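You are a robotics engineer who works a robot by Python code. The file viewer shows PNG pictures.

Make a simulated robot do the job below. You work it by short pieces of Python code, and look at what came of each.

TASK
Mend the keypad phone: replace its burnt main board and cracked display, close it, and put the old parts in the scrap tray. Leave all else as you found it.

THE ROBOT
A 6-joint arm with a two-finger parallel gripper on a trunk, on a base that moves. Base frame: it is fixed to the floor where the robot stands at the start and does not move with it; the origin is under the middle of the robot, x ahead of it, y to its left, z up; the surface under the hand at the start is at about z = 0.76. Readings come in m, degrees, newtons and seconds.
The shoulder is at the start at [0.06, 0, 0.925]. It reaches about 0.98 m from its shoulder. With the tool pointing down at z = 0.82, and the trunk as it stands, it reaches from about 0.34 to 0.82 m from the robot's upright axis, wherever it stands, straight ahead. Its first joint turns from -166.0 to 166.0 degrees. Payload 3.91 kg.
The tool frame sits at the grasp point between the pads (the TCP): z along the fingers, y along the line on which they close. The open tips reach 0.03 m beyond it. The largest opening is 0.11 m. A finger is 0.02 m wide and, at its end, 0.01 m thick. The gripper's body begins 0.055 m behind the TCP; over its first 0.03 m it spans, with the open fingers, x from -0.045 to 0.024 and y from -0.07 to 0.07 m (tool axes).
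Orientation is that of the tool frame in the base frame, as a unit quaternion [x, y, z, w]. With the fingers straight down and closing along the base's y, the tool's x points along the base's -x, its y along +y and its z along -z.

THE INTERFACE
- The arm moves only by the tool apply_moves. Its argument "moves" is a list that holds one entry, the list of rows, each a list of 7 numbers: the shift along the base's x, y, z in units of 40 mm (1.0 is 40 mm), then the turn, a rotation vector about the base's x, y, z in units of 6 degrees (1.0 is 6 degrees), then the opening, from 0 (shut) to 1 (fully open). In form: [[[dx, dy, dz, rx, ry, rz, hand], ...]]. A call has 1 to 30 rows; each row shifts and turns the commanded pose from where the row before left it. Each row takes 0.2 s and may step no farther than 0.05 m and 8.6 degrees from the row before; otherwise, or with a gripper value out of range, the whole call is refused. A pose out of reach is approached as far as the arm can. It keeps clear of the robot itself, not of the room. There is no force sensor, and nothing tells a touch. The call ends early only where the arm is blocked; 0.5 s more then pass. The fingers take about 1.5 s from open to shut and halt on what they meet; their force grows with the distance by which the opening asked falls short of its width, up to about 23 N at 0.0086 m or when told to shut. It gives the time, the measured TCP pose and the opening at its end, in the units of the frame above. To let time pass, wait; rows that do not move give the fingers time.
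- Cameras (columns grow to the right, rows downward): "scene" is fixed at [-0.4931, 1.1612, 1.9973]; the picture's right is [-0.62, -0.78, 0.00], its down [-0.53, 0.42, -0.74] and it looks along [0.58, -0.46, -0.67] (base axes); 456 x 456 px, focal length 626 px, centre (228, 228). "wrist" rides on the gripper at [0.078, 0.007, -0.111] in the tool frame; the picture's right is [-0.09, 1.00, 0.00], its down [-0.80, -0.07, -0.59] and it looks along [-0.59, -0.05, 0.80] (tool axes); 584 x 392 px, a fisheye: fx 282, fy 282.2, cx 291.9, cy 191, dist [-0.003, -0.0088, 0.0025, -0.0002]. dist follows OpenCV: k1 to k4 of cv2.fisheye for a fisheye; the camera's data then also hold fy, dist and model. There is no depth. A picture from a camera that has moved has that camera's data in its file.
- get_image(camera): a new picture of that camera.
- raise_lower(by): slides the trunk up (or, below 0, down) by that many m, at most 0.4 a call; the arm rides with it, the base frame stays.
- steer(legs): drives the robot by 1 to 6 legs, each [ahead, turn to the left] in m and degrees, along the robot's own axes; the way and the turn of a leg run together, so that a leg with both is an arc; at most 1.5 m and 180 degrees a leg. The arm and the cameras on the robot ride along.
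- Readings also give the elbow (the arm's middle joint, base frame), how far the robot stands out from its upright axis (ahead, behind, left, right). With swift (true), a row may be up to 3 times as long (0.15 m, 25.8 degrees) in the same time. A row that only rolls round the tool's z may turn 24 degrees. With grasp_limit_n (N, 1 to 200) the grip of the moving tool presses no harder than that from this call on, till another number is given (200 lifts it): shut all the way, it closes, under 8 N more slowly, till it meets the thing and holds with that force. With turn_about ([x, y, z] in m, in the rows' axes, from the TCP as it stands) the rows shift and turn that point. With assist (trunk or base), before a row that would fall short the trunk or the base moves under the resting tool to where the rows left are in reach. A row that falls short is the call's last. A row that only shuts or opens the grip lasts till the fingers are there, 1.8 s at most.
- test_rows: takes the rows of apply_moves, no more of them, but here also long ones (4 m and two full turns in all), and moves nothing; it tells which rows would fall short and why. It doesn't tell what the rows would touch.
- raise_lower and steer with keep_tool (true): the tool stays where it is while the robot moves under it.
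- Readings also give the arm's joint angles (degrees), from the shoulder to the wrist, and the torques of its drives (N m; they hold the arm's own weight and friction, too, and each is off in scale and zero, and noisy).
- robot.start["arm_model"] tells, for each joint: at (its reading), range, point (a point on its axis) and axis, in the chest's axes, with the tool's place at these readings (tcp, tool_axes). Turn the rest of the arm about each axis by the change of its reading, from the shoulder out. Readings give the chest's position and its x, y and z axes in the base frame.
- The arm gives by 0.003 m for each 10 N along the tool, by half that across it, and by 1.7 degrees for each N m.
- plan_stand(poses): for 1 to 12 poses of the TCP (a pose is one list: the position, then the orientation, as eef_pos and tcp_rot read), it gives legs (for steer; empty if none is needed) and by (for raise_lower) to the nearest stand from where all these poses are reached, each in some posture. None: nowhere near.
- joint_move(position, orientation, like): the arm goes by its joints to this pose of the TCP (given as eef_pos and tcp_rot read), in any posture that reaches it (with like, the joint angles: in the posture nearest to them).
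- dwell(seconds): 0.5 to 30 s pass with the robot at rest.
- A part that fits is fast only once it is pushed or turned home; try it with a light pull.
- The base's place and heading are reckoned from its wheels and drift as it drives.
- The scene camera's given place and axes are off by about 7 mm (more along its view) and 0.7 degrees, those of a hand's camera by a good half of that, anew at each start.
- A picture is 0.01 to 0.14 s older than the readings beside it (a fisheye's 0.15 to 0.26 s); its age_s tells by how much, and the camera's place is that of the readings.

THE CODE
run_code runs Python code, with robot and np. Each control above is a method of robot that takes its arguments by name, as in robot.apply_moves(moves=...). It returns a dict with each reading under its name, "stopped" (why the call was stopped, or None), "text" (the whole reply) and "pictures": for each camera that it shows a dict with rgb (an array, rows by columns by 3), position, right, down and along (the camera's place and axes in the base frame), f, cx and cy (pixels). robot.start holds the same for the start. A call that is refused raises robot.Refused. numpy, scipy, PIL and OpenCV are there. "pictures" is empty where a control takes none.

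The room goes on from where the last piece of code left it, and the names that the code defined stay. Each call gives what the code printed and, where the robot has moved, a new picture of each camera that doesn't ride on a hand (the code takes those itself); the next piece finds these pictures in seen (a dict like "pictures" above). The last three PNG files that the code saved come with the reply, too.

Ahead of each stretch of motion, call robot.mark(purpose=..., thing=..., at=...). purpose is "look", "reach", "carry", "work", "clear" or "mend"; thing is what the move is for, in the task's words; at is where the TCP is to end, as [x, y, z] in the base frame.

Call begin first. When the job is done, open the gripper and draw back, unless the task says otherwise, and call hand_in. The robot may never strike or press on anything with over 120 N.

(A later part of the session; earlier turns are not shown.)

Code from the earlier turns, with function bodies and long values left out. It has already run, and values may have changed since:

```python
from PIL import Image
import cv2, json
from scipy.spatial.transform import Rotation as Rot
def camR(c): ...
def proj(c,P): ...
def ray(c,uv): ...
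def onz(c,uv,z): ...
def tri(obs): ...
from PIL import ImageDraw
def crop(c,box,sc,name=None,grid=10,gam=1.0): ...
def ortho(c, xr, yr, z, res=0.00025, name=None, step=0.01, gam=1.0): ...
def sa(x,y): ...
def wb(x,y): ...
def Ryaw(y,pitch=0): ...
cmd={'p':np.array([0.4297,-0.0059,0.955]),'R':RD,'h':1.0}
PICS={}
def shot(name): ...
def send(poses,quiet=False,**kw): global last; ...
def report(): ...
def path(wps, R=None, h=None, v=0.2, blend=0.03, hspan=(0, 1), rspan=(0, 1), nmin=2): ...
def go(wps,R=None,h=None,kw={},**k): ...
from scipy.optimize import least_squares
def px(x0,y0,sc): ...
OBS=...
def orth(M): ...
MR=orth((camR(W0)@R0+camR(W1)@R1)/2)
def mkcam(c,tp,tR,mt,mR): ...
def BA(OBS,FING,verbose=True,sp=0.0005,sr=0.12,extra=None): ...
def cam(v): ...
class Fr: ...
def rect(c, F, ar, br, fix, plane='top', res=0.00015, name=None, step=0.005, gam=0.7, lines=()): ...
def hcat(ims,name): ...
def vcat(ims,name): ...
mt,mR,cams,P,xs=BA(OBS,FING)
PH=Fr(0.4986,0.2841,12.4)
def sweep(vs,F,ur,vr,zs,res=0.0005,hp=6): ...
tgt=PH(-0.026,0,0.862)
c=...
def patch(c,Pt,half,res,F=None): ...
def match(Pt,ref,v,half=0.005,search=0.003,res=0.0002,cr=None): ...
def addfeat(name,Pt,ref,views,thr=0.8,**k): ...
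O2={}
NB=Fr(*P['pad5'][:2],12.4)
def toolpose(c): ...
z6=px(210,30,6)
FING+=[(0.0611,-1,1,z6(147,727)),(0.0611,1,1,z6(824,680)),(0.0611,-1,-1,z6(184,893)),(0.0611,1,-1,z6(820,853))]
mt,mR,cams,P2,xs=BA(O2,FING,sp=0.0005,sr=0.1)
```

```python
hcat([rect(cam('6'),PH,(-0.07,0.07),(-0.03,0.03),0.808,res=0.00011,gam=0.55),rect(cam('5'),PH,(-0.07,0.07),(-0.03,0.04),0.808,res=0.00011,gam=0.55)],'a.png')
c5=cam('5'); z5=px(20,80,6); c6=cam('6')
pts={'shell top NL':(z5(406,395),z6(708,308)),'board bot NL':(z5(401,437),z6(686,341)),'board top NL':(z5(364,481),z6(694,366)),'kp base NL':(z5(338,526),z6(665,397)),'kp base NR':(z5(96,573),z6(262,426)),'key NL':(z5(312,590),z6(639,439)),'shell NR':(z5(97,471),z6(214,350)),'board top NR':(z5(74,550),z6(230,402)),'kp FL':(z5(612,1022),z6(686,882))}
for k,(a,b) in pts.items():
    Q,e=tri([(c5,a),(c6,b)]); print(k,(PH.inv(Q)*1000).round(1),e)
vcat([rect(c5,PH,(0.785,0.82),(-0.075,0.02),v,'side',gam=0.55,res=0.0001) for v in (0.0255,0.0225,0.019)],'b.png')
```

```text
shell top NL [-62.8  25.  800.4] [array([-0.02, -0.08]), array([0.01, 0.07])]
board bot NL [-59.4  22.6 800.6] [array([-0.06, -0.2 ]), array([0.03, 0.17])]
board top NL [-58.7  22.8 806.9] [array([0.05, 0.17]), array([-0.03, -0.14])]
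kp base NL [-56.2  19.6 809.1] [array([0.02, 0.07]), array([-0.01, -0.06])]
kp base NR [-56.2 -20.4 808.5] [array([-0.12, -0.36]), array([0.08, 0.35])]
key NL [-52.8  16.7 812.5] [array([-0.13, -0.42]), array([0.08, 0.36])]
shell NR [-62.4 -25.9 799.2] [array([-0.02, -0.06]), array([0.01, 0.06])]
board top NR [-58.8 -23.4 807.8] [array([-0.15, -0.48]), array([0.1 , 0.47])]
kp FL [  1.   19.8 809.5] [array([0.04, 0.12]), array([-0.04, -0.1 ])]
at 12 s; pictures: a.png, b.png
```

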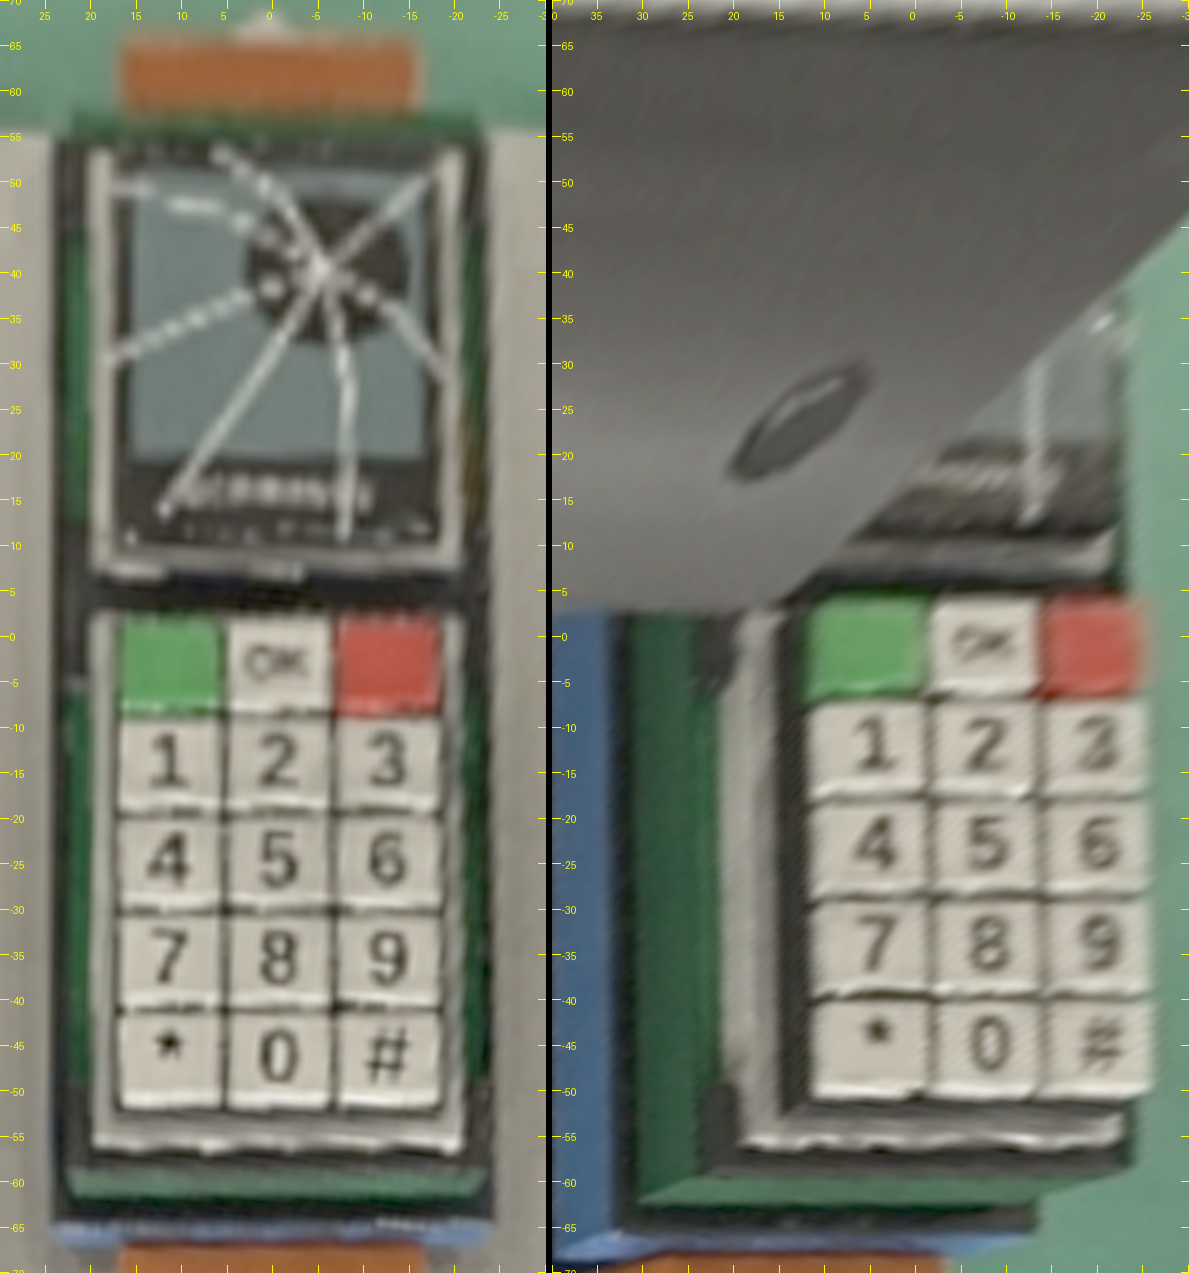

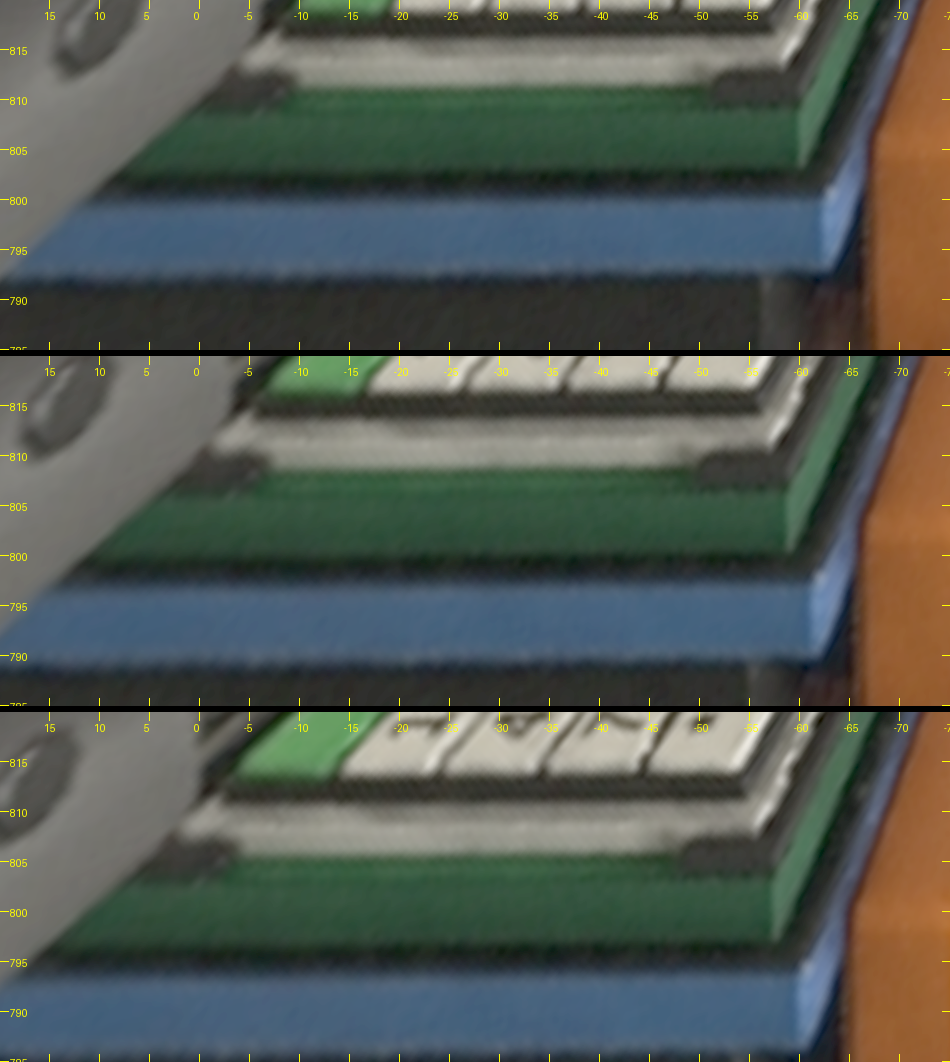

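```python
ID=Fr(0,0,0)
def toolcam(v): return mkcam(PICS[v],np.zeros(3),np.eye(3),mt,mR)
def fface(v,sy,x=0.01,res=0.00006,yr=(-0.004,0.018),zr=(0.008,0.036),w=None):
    c=toolcam(v); w=PICS[v]['w'] if w is None else w
    z=np.arange(zr[0],zr[1],res); y=np.arange(yr[0],yr[1],res); Z,Y=np.meshgrid(z,y,indexing='ij')
    uv=proj(c,np.stack([0*Z+x,sy*(w/2+Y),Z],-1)).astype(np.float32)
    im=cv2.remap(c['rgb'],uv[...,0],uv[...,1],cv2.INTER_CUBIC)
    im=Image.fromarray((255*(im/255.)**0.6).astype(np.uint8)); d=ImageDraw.Draw(im)
    for zz in (0.02,0.025,0.03): Yp=(zz-zr[0])/res; d.line([0,Yp,25,Yp],fill=(255,0,0)); d.line([im.width-25,Yp,im.width,Yp],fill=(255,0,0))
    for yy in (0,0.01): X=(yy-yr[0])/res; d.line([X,0,X,30],fill=(255,0,0)); d.line([X,im.height-90,X,im.height],fill=(255,0,0))
    d.text((100,5),f'{v} {w}',fill=(255,255,0))
    return im
for sy,n in((-1,'a.png'),(1,'b.png')): hcat([fface(v,sy) for v in ('0','1','5b','5')],n)
vcat([Image.open('a.png'),Image.open('b.png')],'c.png')
import os; os.remove('a.png'); os.remove('b.png')
```

```text
at 12 s; pictures: c.png
```

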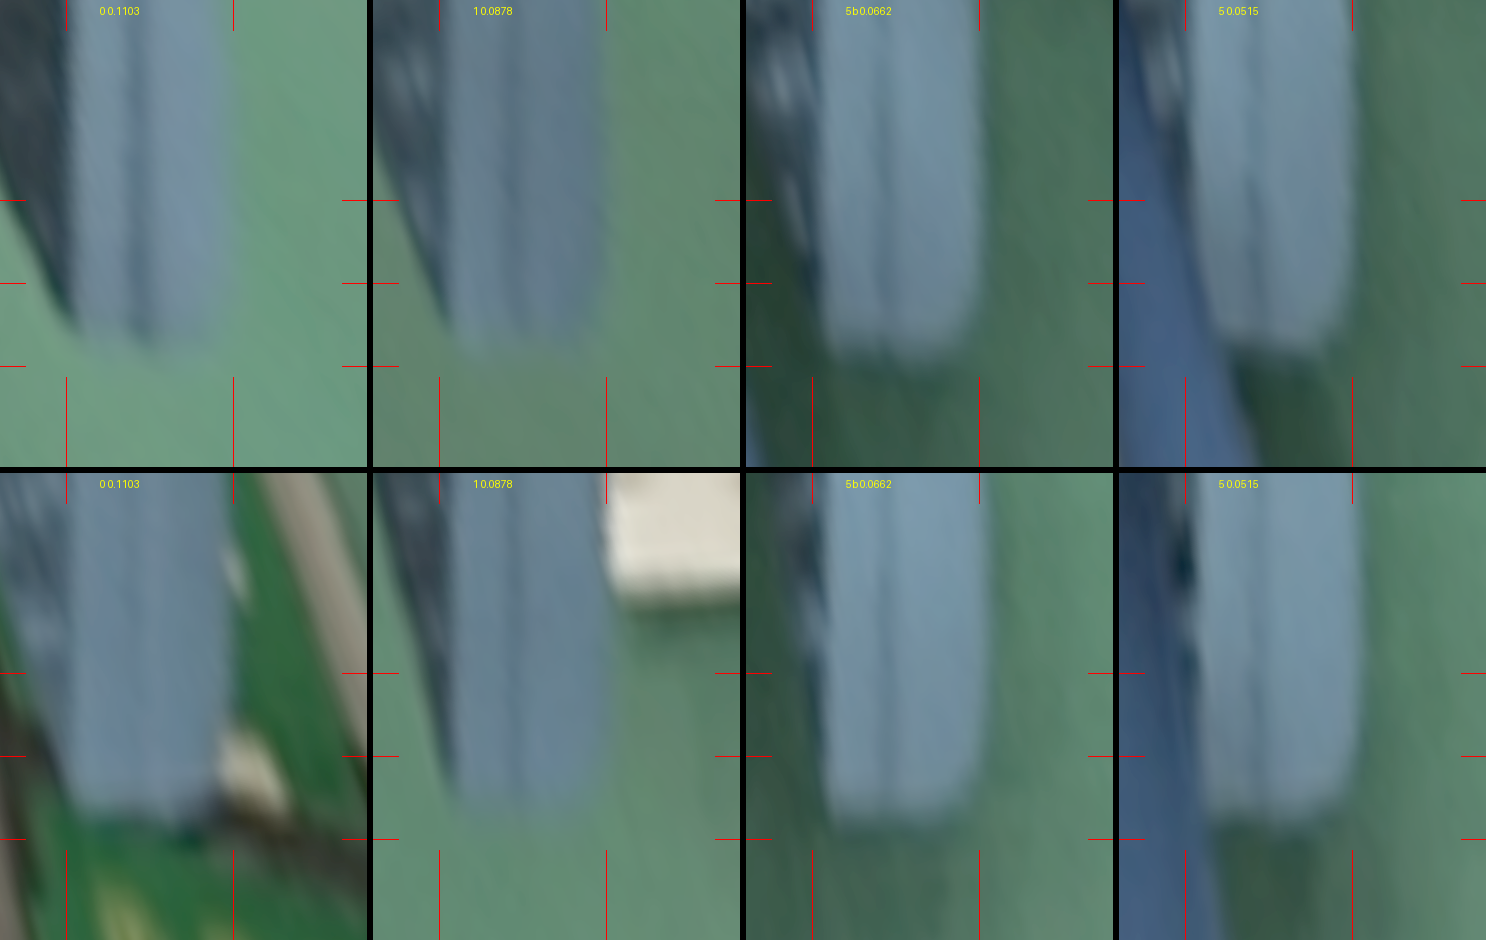

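```python
TIP=0.0292
PH=Fr(*PH(0,-0.0004,0)[:2],12.4)
HALF={}
for k in O2:
    HALF[k]=0.006 if k in('crack',) or k.startswith('mat') else 0.008 if k=='scr' else 0.0045
MAP={k:P2[k] for k in O2 if not k.startswith('cv') and k not in('spk',)}
def locate(v,excl=(),only=None,thr=0.85,verbose=True,search=0.003):
    c=PICS[v]; cams.pop(v,None); tp,tR=toolpose(c); c0=cam(v); obs={}
    for k,Q in MAP.items():
        if any(k.startswith(e) for e in excl) or (only and not any(k.startswith(e) for e in only)): continue
        uv=proj(c0,Q)
        if not(6<uv[0]<578 and 6<uv[1]<238) or np.hypot(uv[0]-292,uv[1]-191)>305: continue
        refs=[r for r in O2[k] if r!=v]
        ref=min(refs,key=lambda r:np.linalg.norm(cam(r)['position']-c0['position']))
        Qr=onz(cam(ref),O2[k][ref],Q[2])
        uv,sc=match(Qr,ref,v,half=HALF.get(k,0.0045),search=search)
        if uv is not None and sc>thr: obs[k]=uv
    def mk(x): return mkcam(c,tp+x[:3],Rot.from_rotvec(x[3:]).as_matrix()@tR,mt,mR)
    Qs=np.array([MAP[k] for k in obs]); U=np.array(list(obs.values()))
    f=lambda x: np.r_[((proj(mk(x),Qs)-U)/0.15).ravel(),x[:3]/0.001,x[3:]/np.radians(0.15)]
    sol=least_squares(f,np.zeros(6),loss='soft_l1',f_scale=1,x_scale=0.001); sol=least_squares(f,sol.x,loss='cauchy',f_scale=1.5,x_scale=0.001); x=sol.x
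    cams[v]=mk(x); e=np.linalg.norm(proj(cams[v],Qs)-U,axis=1)
    for k,ee in zip(obs,e):
        if ee<0.45: O2[k][v]=obs[k]
    c['T']=(tp+x[:3],Rot.from_rotvec(x[3:])*Rot.from_matrix(tR))
    if verbose:
        sd=np.sqrt(np.diag(np.linalg.inv(sol.jac.T@sol.jac)))
        print(v,'n',len(obs),'inl',int((e<0.45).sum()),'med',np.median(e).round(2),'TCP in PH',(PH.inv(c['T'][0])*1000).round(2),'+-',(sd[:3]*1000).round(2),'minus cmd',((c['T'][0]-c['cmd'][0])@PH.R*1000).round(2),'rot',(np.degrees((c['T'][1]*Ryaw(PH.yaw).inv()).as_rotvec())@PH.R).round(2))
    return c['T']
def Tof(v):
    c=cam(v); tR=camR(c).T@mR; return c['position']-tR@mt,Rot.from_matrix(tR)
for v in '0123456':
    p_,R_=Tof(v); PICS[v]['T']=(p_,R_); print(v,(PH.inv(p_)*1000).round(2),((p_-PICS[v]['cmd'][0])@PH.R*1000).round(2),(np.degrees((R_*Ryaw(12.4).inv()).as_rotvec())@PH.R).round(2))
tgt=PH(-0.0275,0,0.8072+TIP+0.0005)
robot.mark(purpose='reach',thing='keypad',at=tgt.tolist())
go([tgt],h=0.48,v=0.05)
c=shot('7'); locate('7')
crop(c,(200,40,380,250),6,'a.png',gam=0.6)
```

```text
0 [-129.5  -268.31  955.04] [ 0.07 -0.27  0.04] [ -0.05   0.06 -12.41]
1 [ -1.26   7.11 915.87] [-0.96  0.61  0.87] [-0.16 -0.08 -0.  ]
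2 [2.2000e+00 6.3000e-01 8.2979e+02] [ 0.8  -0.08 -0.81] [-0.07 -0.09  0.04]
3 [  0.85   0.   832.24] [ 0.45 -0.21  0.44] [-0.08 -0.08  0.06]
4 [4.9000e-01 5.0000e-02 8.5695e+02] [ 0.09 -0.16  0.15] [-0.07 -0.11  0.09]
5 [-20.91 121.6  792.71] [-0.91 -0.8   0.21] [ 0.1   0.07 -0.05]
6 [-2.6050e+01  4.7000e-01  8.6112e+02] [-0.05  0.07 -0.88] [0.02 0.02 0.08]
t 14.1 pos [0.4706, 0.2786, 0.8359] err mm [-1.2  0.8 -1. ] rot err [-0.11 -0.01  0.12] w 0.0523 tq [0.03, -18.32, -0.06, -7.47, -0.02, 0.04, -0.07] stopped None
7 n 43 inl 41 med 0.11 TCP in PH [-27.74   1.13 837.58] +- [0.07 0.03 0.08] minus cmd [-0.24  1.13  0.68] rot [-0.05  0.11  0.07]
at 14 s; pictures: scene, a.png
```

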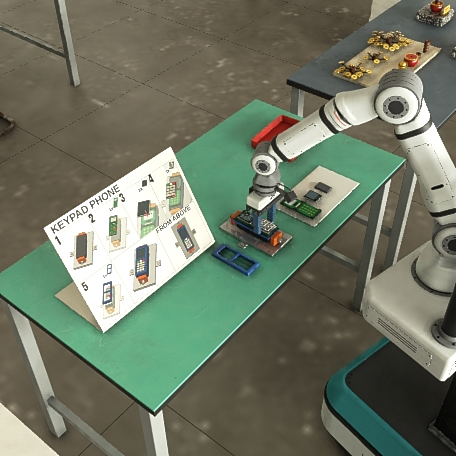

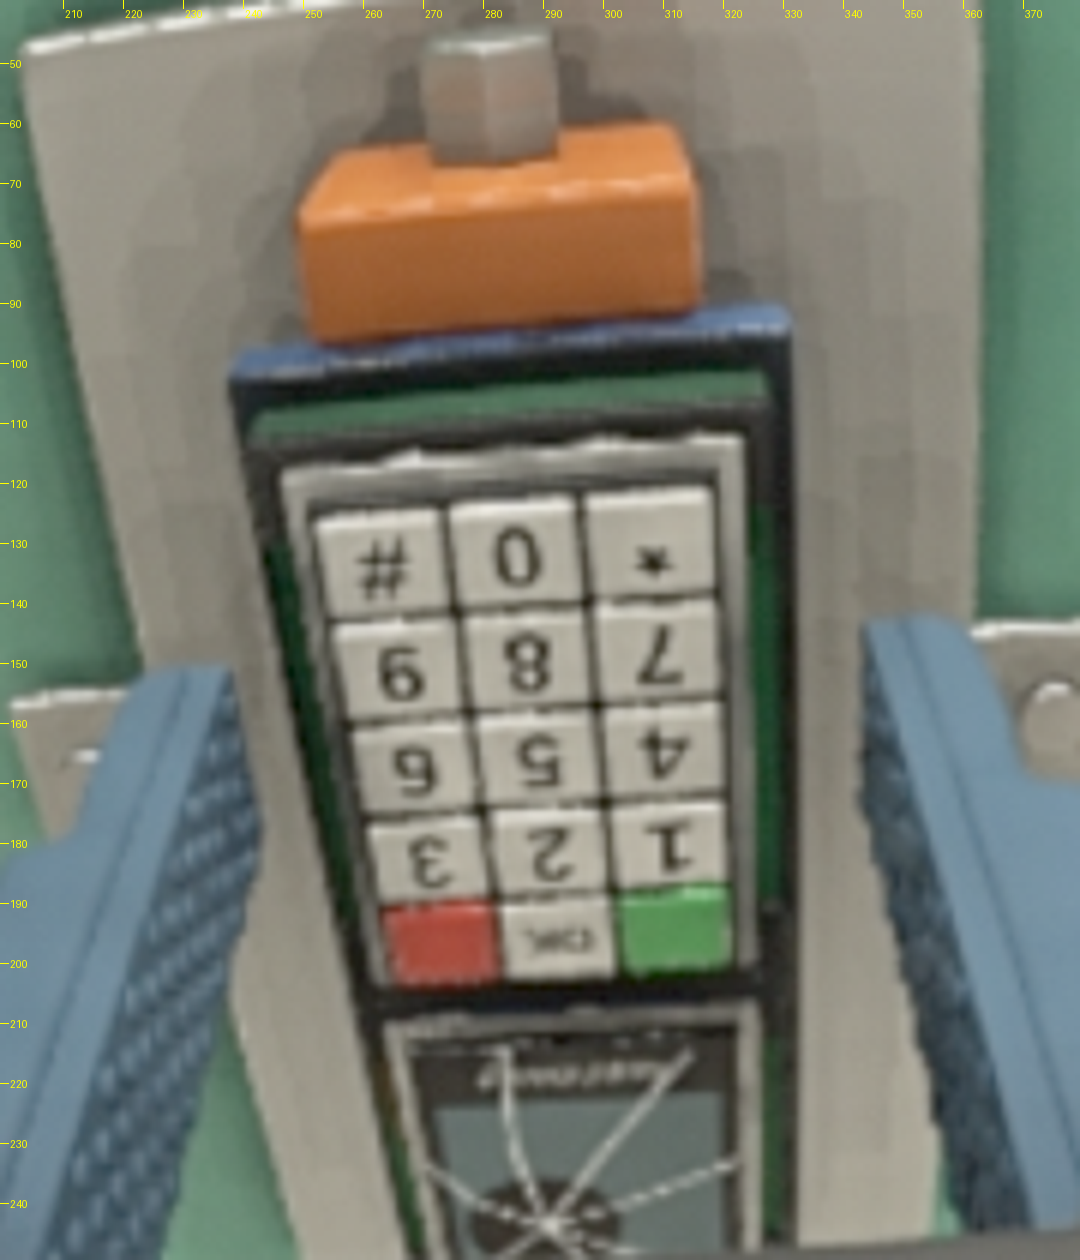

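```python
c=shot('7b'); T=locate('7b')
d=PH(-0.0275,0,0.8070+TIP)-T[0]; d-=PH.R[:,0]*(d@PH.R[:,0]); print(d@PH.R*1000)
g=cmd['p']+d
robot.mark(purpose='reach',thing='keypad',at=g.tolist())
send([(g,cmd['R'],0.46),(g,cmd['R'],0.45),(g,cmd['R'],0.0)],grasp_limit_n=15)
c=shot('8'); locate('8')
crop(c,(200,40,380,250),6,'a.png',gam=0.6)
```

```text
7b n 43 inl 41 med 0.12 TCP in PH [-27.7    1.13 837.57] +- [0.07 0.03 0.07] minus cmd [-0.2   1.13  0.67] rot [-0.05  0.12  0.06]
[-2.15438872e-17 -1.12780635e+00 -1.36612233e+00]
t 15.5 pos [0.471, 0.2766, 0.8346] err mm [-1.1 -0.1 -0.9] rot err [-0.13  0.1   0.23] w 0.0454 tq [-0.24, -17.94, -0.13, -7.79, -0.08, 0.01, 0.05] stopped None
8 n 45 inl 40 med 0.21 TCP in PH [-2.8000e+01 -4.0000e-02  8.3567e+02] +- [0.08 0.04 0.08] minus cmd [-0.5   1.09  0.14] rot [-0.14  0.21  0.12]
at 15 s; pictures: scene, a.png
```

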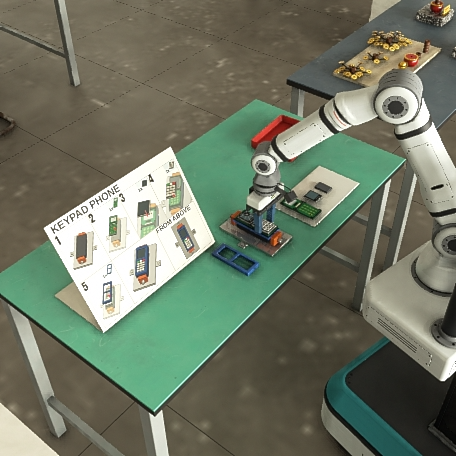

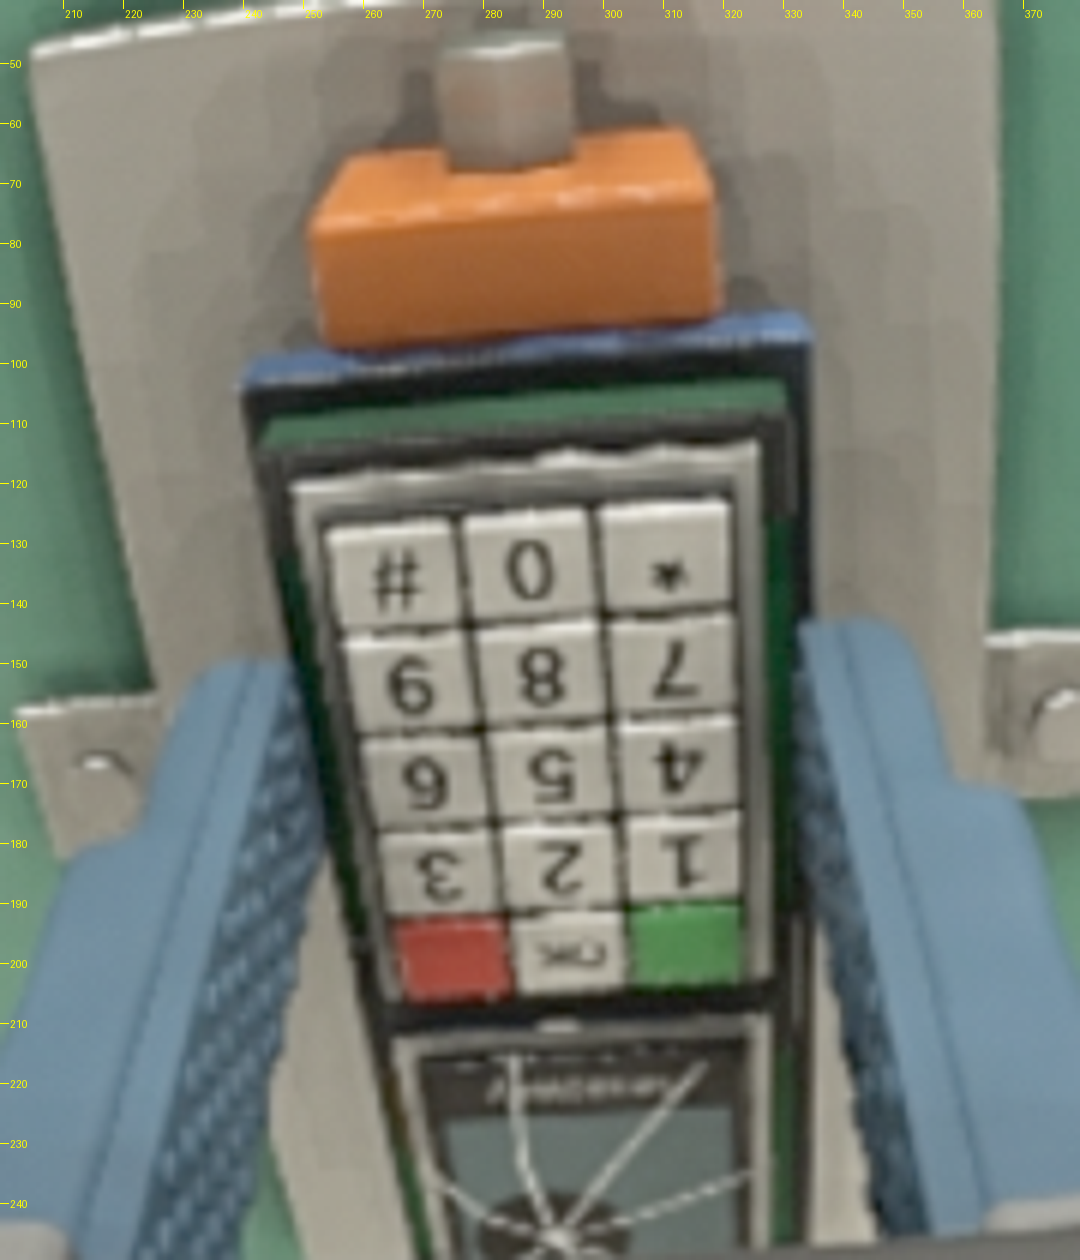

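```python
g=cmd['p']+np.array([0,0,0.0014])
robot.mark(purpose='mend',thing='keypad: grip it above the board edge',at=g.tolist())
send([(cmd['p'],cmd['R'],0.45),(g,cmd['R'],0.45),(g,cmd['R'],0.45),(g,cmd['R'],0.0)],grasp_limit_n=15)
c=shot('9'); locate('9',excl=('k','crack'))
crop(c,(200,40,380,250),6,'a.png',gam=0.6)
```

```text
t 17.3 pos [0.4713, 0.2775, 0.8369] err mm [-0.8  0.8 -0. ] rot err [-0.13  0.1   0.12] w 0.0392 tq [-0.19, -17.73, -0.15, -7.74, -0.13, 0.15, 0.03] stopped None
9 n 33 inl 31 med 0.11 TCP in PH [-2.8240e+01 -6.6000e-01  8.3693e+02] +- [0.09 0.1  0.07] minus cmd [-0.74  0.47 -0.  ] rot [-0.01  0.11  0.11]
at 17 s; pictures: scene, a.png
```

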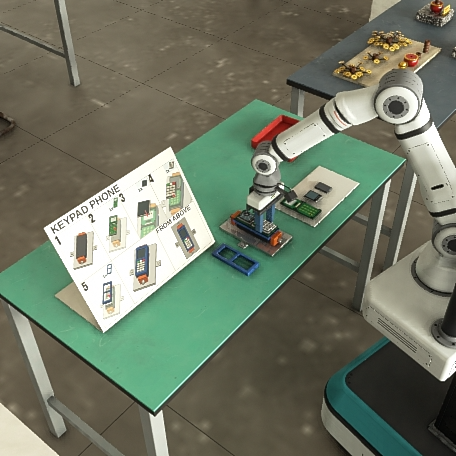

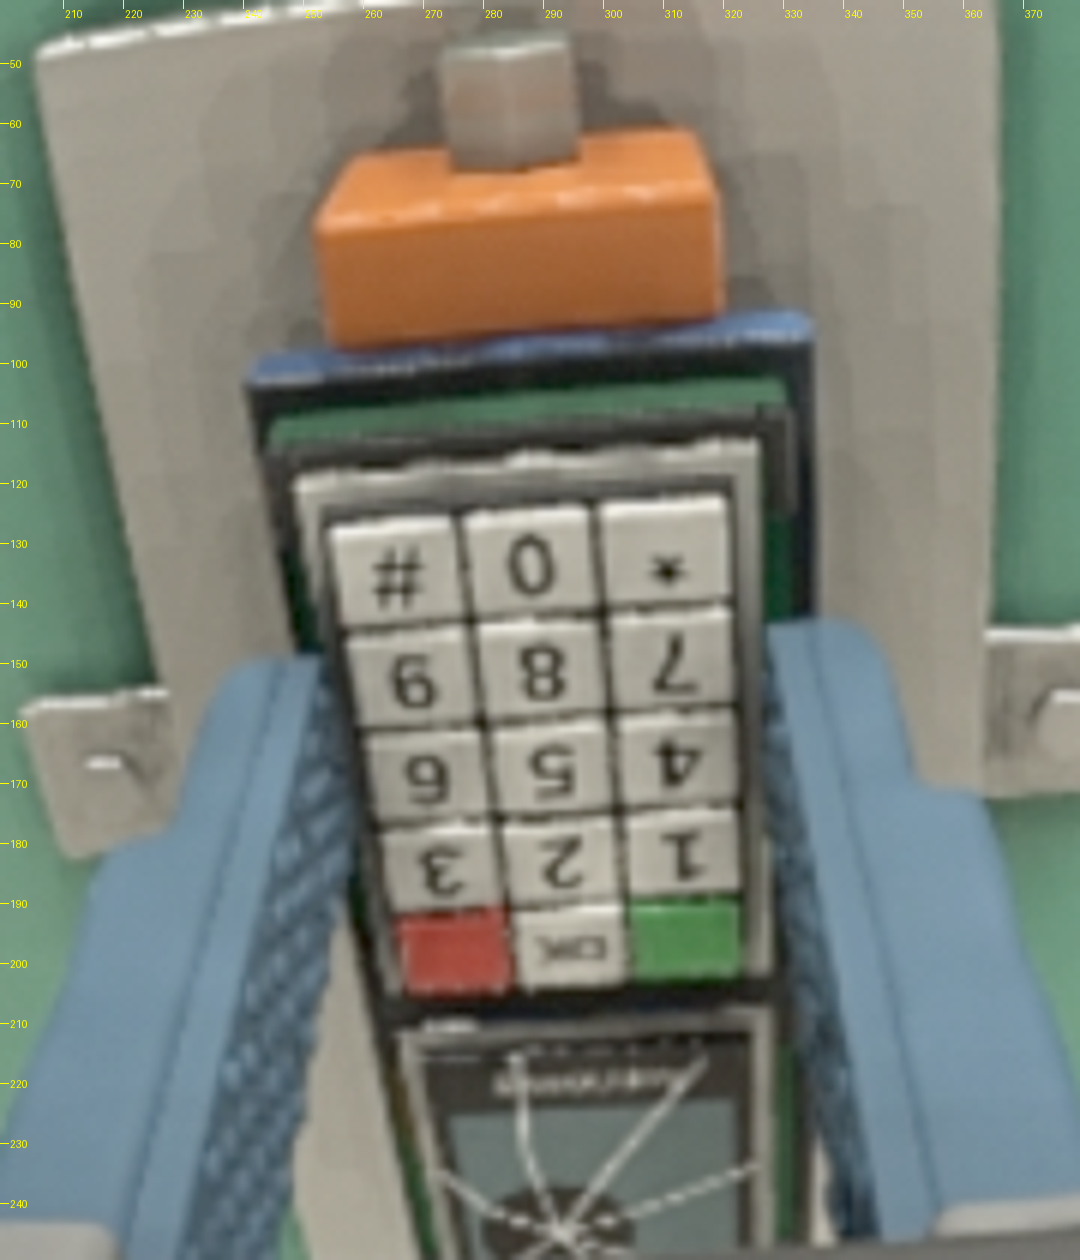

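```python
G_key=cmd['p'].copy()
up=G_key+np.array([0,0,0.018])
robot.mark(purpose='work',thing='lift the keypad out',at=up.tolist())
go([up],v=0.03)
c=shot('10'); locate('10',excl=('k',))
hcat([crop(PICS[v],(200,40,380,250),4,gam=0.6,grid=20) for v in ('9','10')],'a.png')
```

```text
t 18.6 pos [0.4714, 0.2775, 0.8549] err mm [-0.7  0.8 -0. ] rot err [-0.13  0.1   0.12] w 0.0391 tq [-0.25, -18.29, -0.08, -8.08, -0.04, 0.2, -0.02] stopped None
10 n 34 inl 31 med 0.14 TCP in PH [-2.7520e+01 -4.2000e-01  8.5363e+02] +- [0.11 0.11 0.07] minus cmd [-0.02  0.71 -1.3 ] rot [-0.04  0.17  0.13]
at 19 s; pictures: scene, a.png
```

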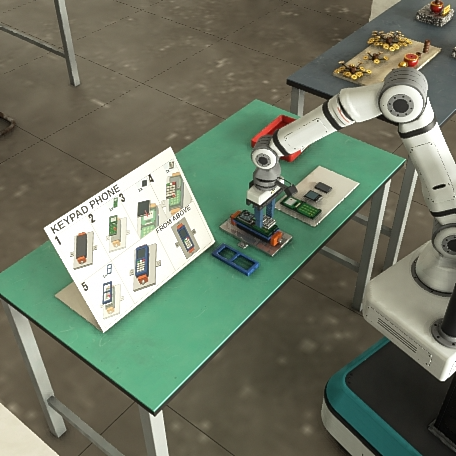

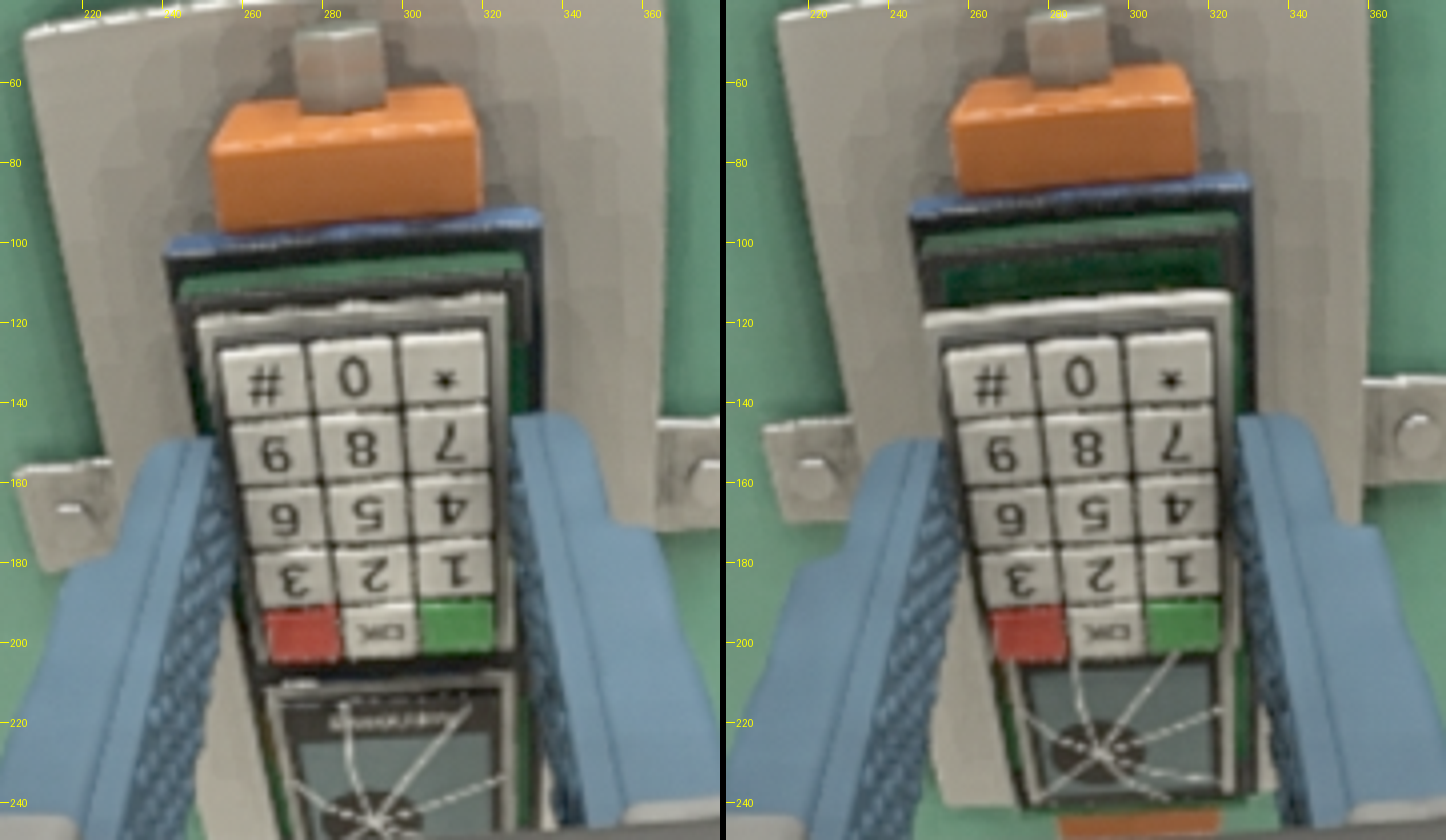

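```python
PK_key=PH(-0.03,0.2,0.7916)
robot.mark(purpose='carry',thing='keypad, set aside on the table',at=PK_key.tolist())
ps=path([PH(-0.028,0.015,0.864),PH(-0.03,0.2,0.858),PH(-0.03,0.2,0.799)],v=0.17,blend=0.045)
ps+=[(PH(-0.03,0.2,z),cmd['R'],0.0) for z in (0.795,0.7925,0.7916)]
send(ps)
c=shot('11')
crop(c,(0,0,584,392),2,'w.png',grid=50)
hcat([crop(PICS[v],(200,40,380,250),4,gam=0.6,grid=20) for v in ('10','11')],'a.png')
```

```text
t 21.3 pos [0.4273, 0.4731, 0.7925] err mm [0.9 0.5 0.9] rot err [-0.13  0.1   0.12] w 0.0391 tq [-0.26, -23.66, -0.02, -8.31, -0.04, 0.05, -0.01] stopped None
at 21 s; pictures: scene, w.png, a.png
```

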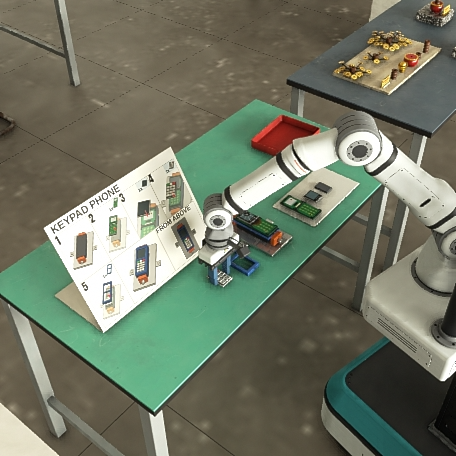

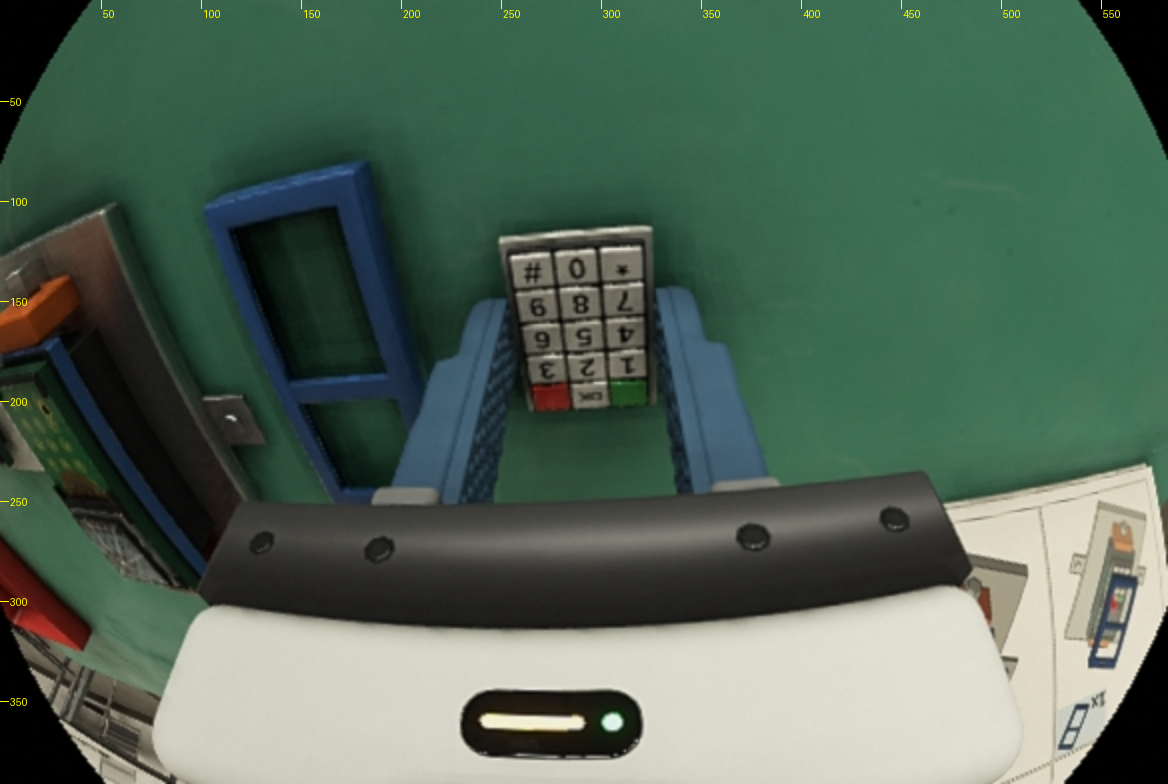

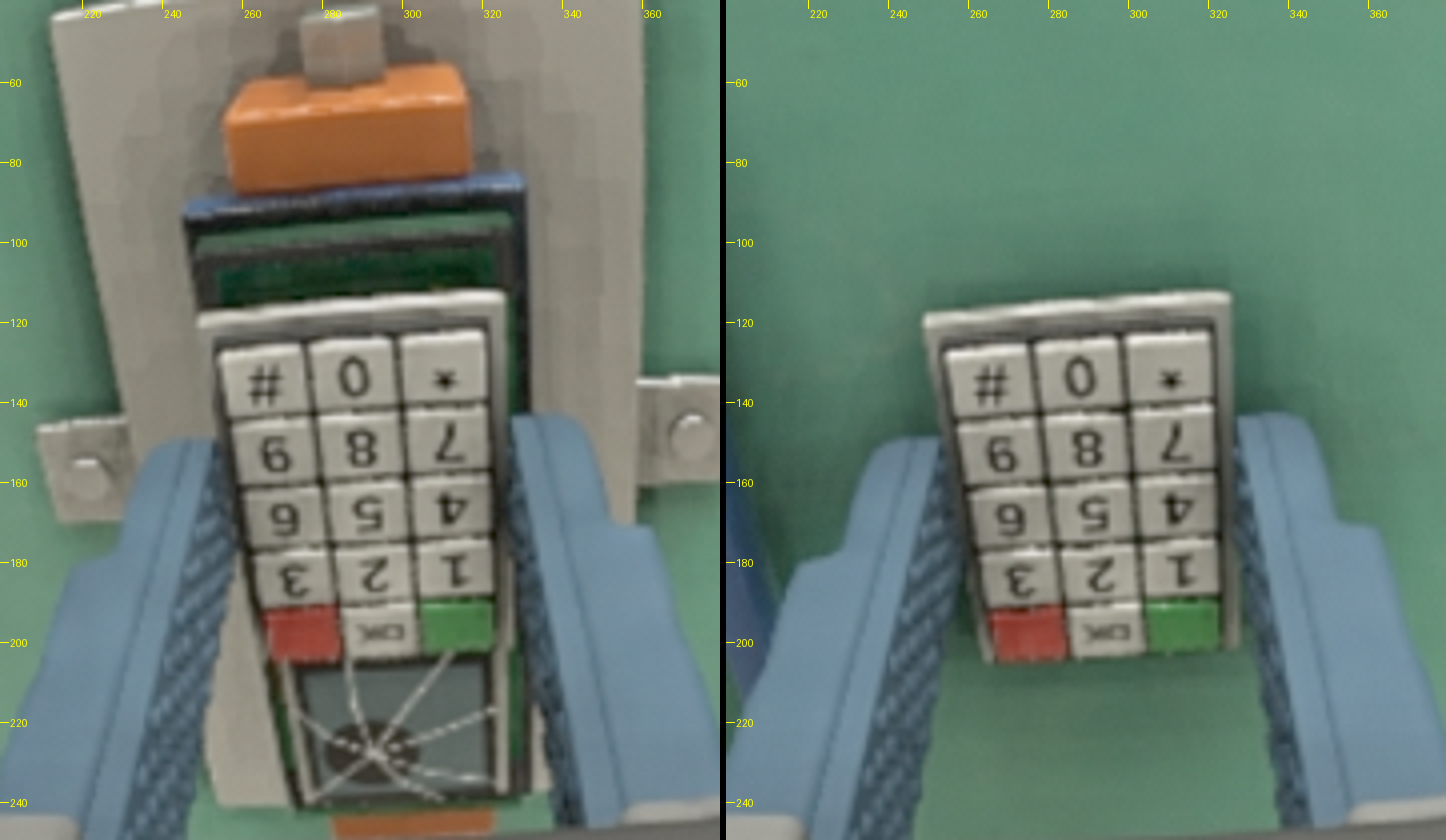

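```python
robot.mark(purpose='clear',thing='keypad',at=PH(-0.03,0.2,0.83).tolist())
send([(cmd['p'],cmd['R'],0.48)],quiet=True); shot('11b')
tgt=PH(0.029,-0.0005,0.8368)
robot.mark(purpose='reach',thing='cracked display',at=tgt.tolist())
ps=path([PH(-0.03,0.2,0.866),PH(0.029,-0.0005,0.872),PH(0.029,-0.0005,0.846)],v=0.18,blend=0.045)
ps+=[(PH(0.029,-0.0005,z),cmd['R'],0.48) for z in (0.841,0.838,0.8368)]
send(ps)
c=shot('12'); locate('12',excl=('k',))
crop(c,(0,0,584,392),2,'w.png',grid=50)
crop(c,(200,0,380,220),6,'a.png',gam=0.6)
hcat([crop(PICS[v],(200,40,380,250),4,gam=0.6,grid=20) for v in ('11','11b')],'b.png')
```

```text
t 25.3 pos [0.5268, 0.2884, 0.8382] err mm [-0.3 -1.   1.4] rot err [-0.13  0.1   0.12] w 0.0533 tq [-0.06, -20.66, -0.16, -7.87, 0.0, 0.07, -0.03] stopped None
12 n 28 inl 27 med 0.11 TCP in PH [ 2.7850e+01 -8.3000e-01  8.3773e+02] +- [0.12 0.15 0.17] minus cmd [-1.15 -0.33  0.93] rot [0.03 0.1  0.2 ]
at 25 s; pictures: scene, w.png, a.png, b.png
```

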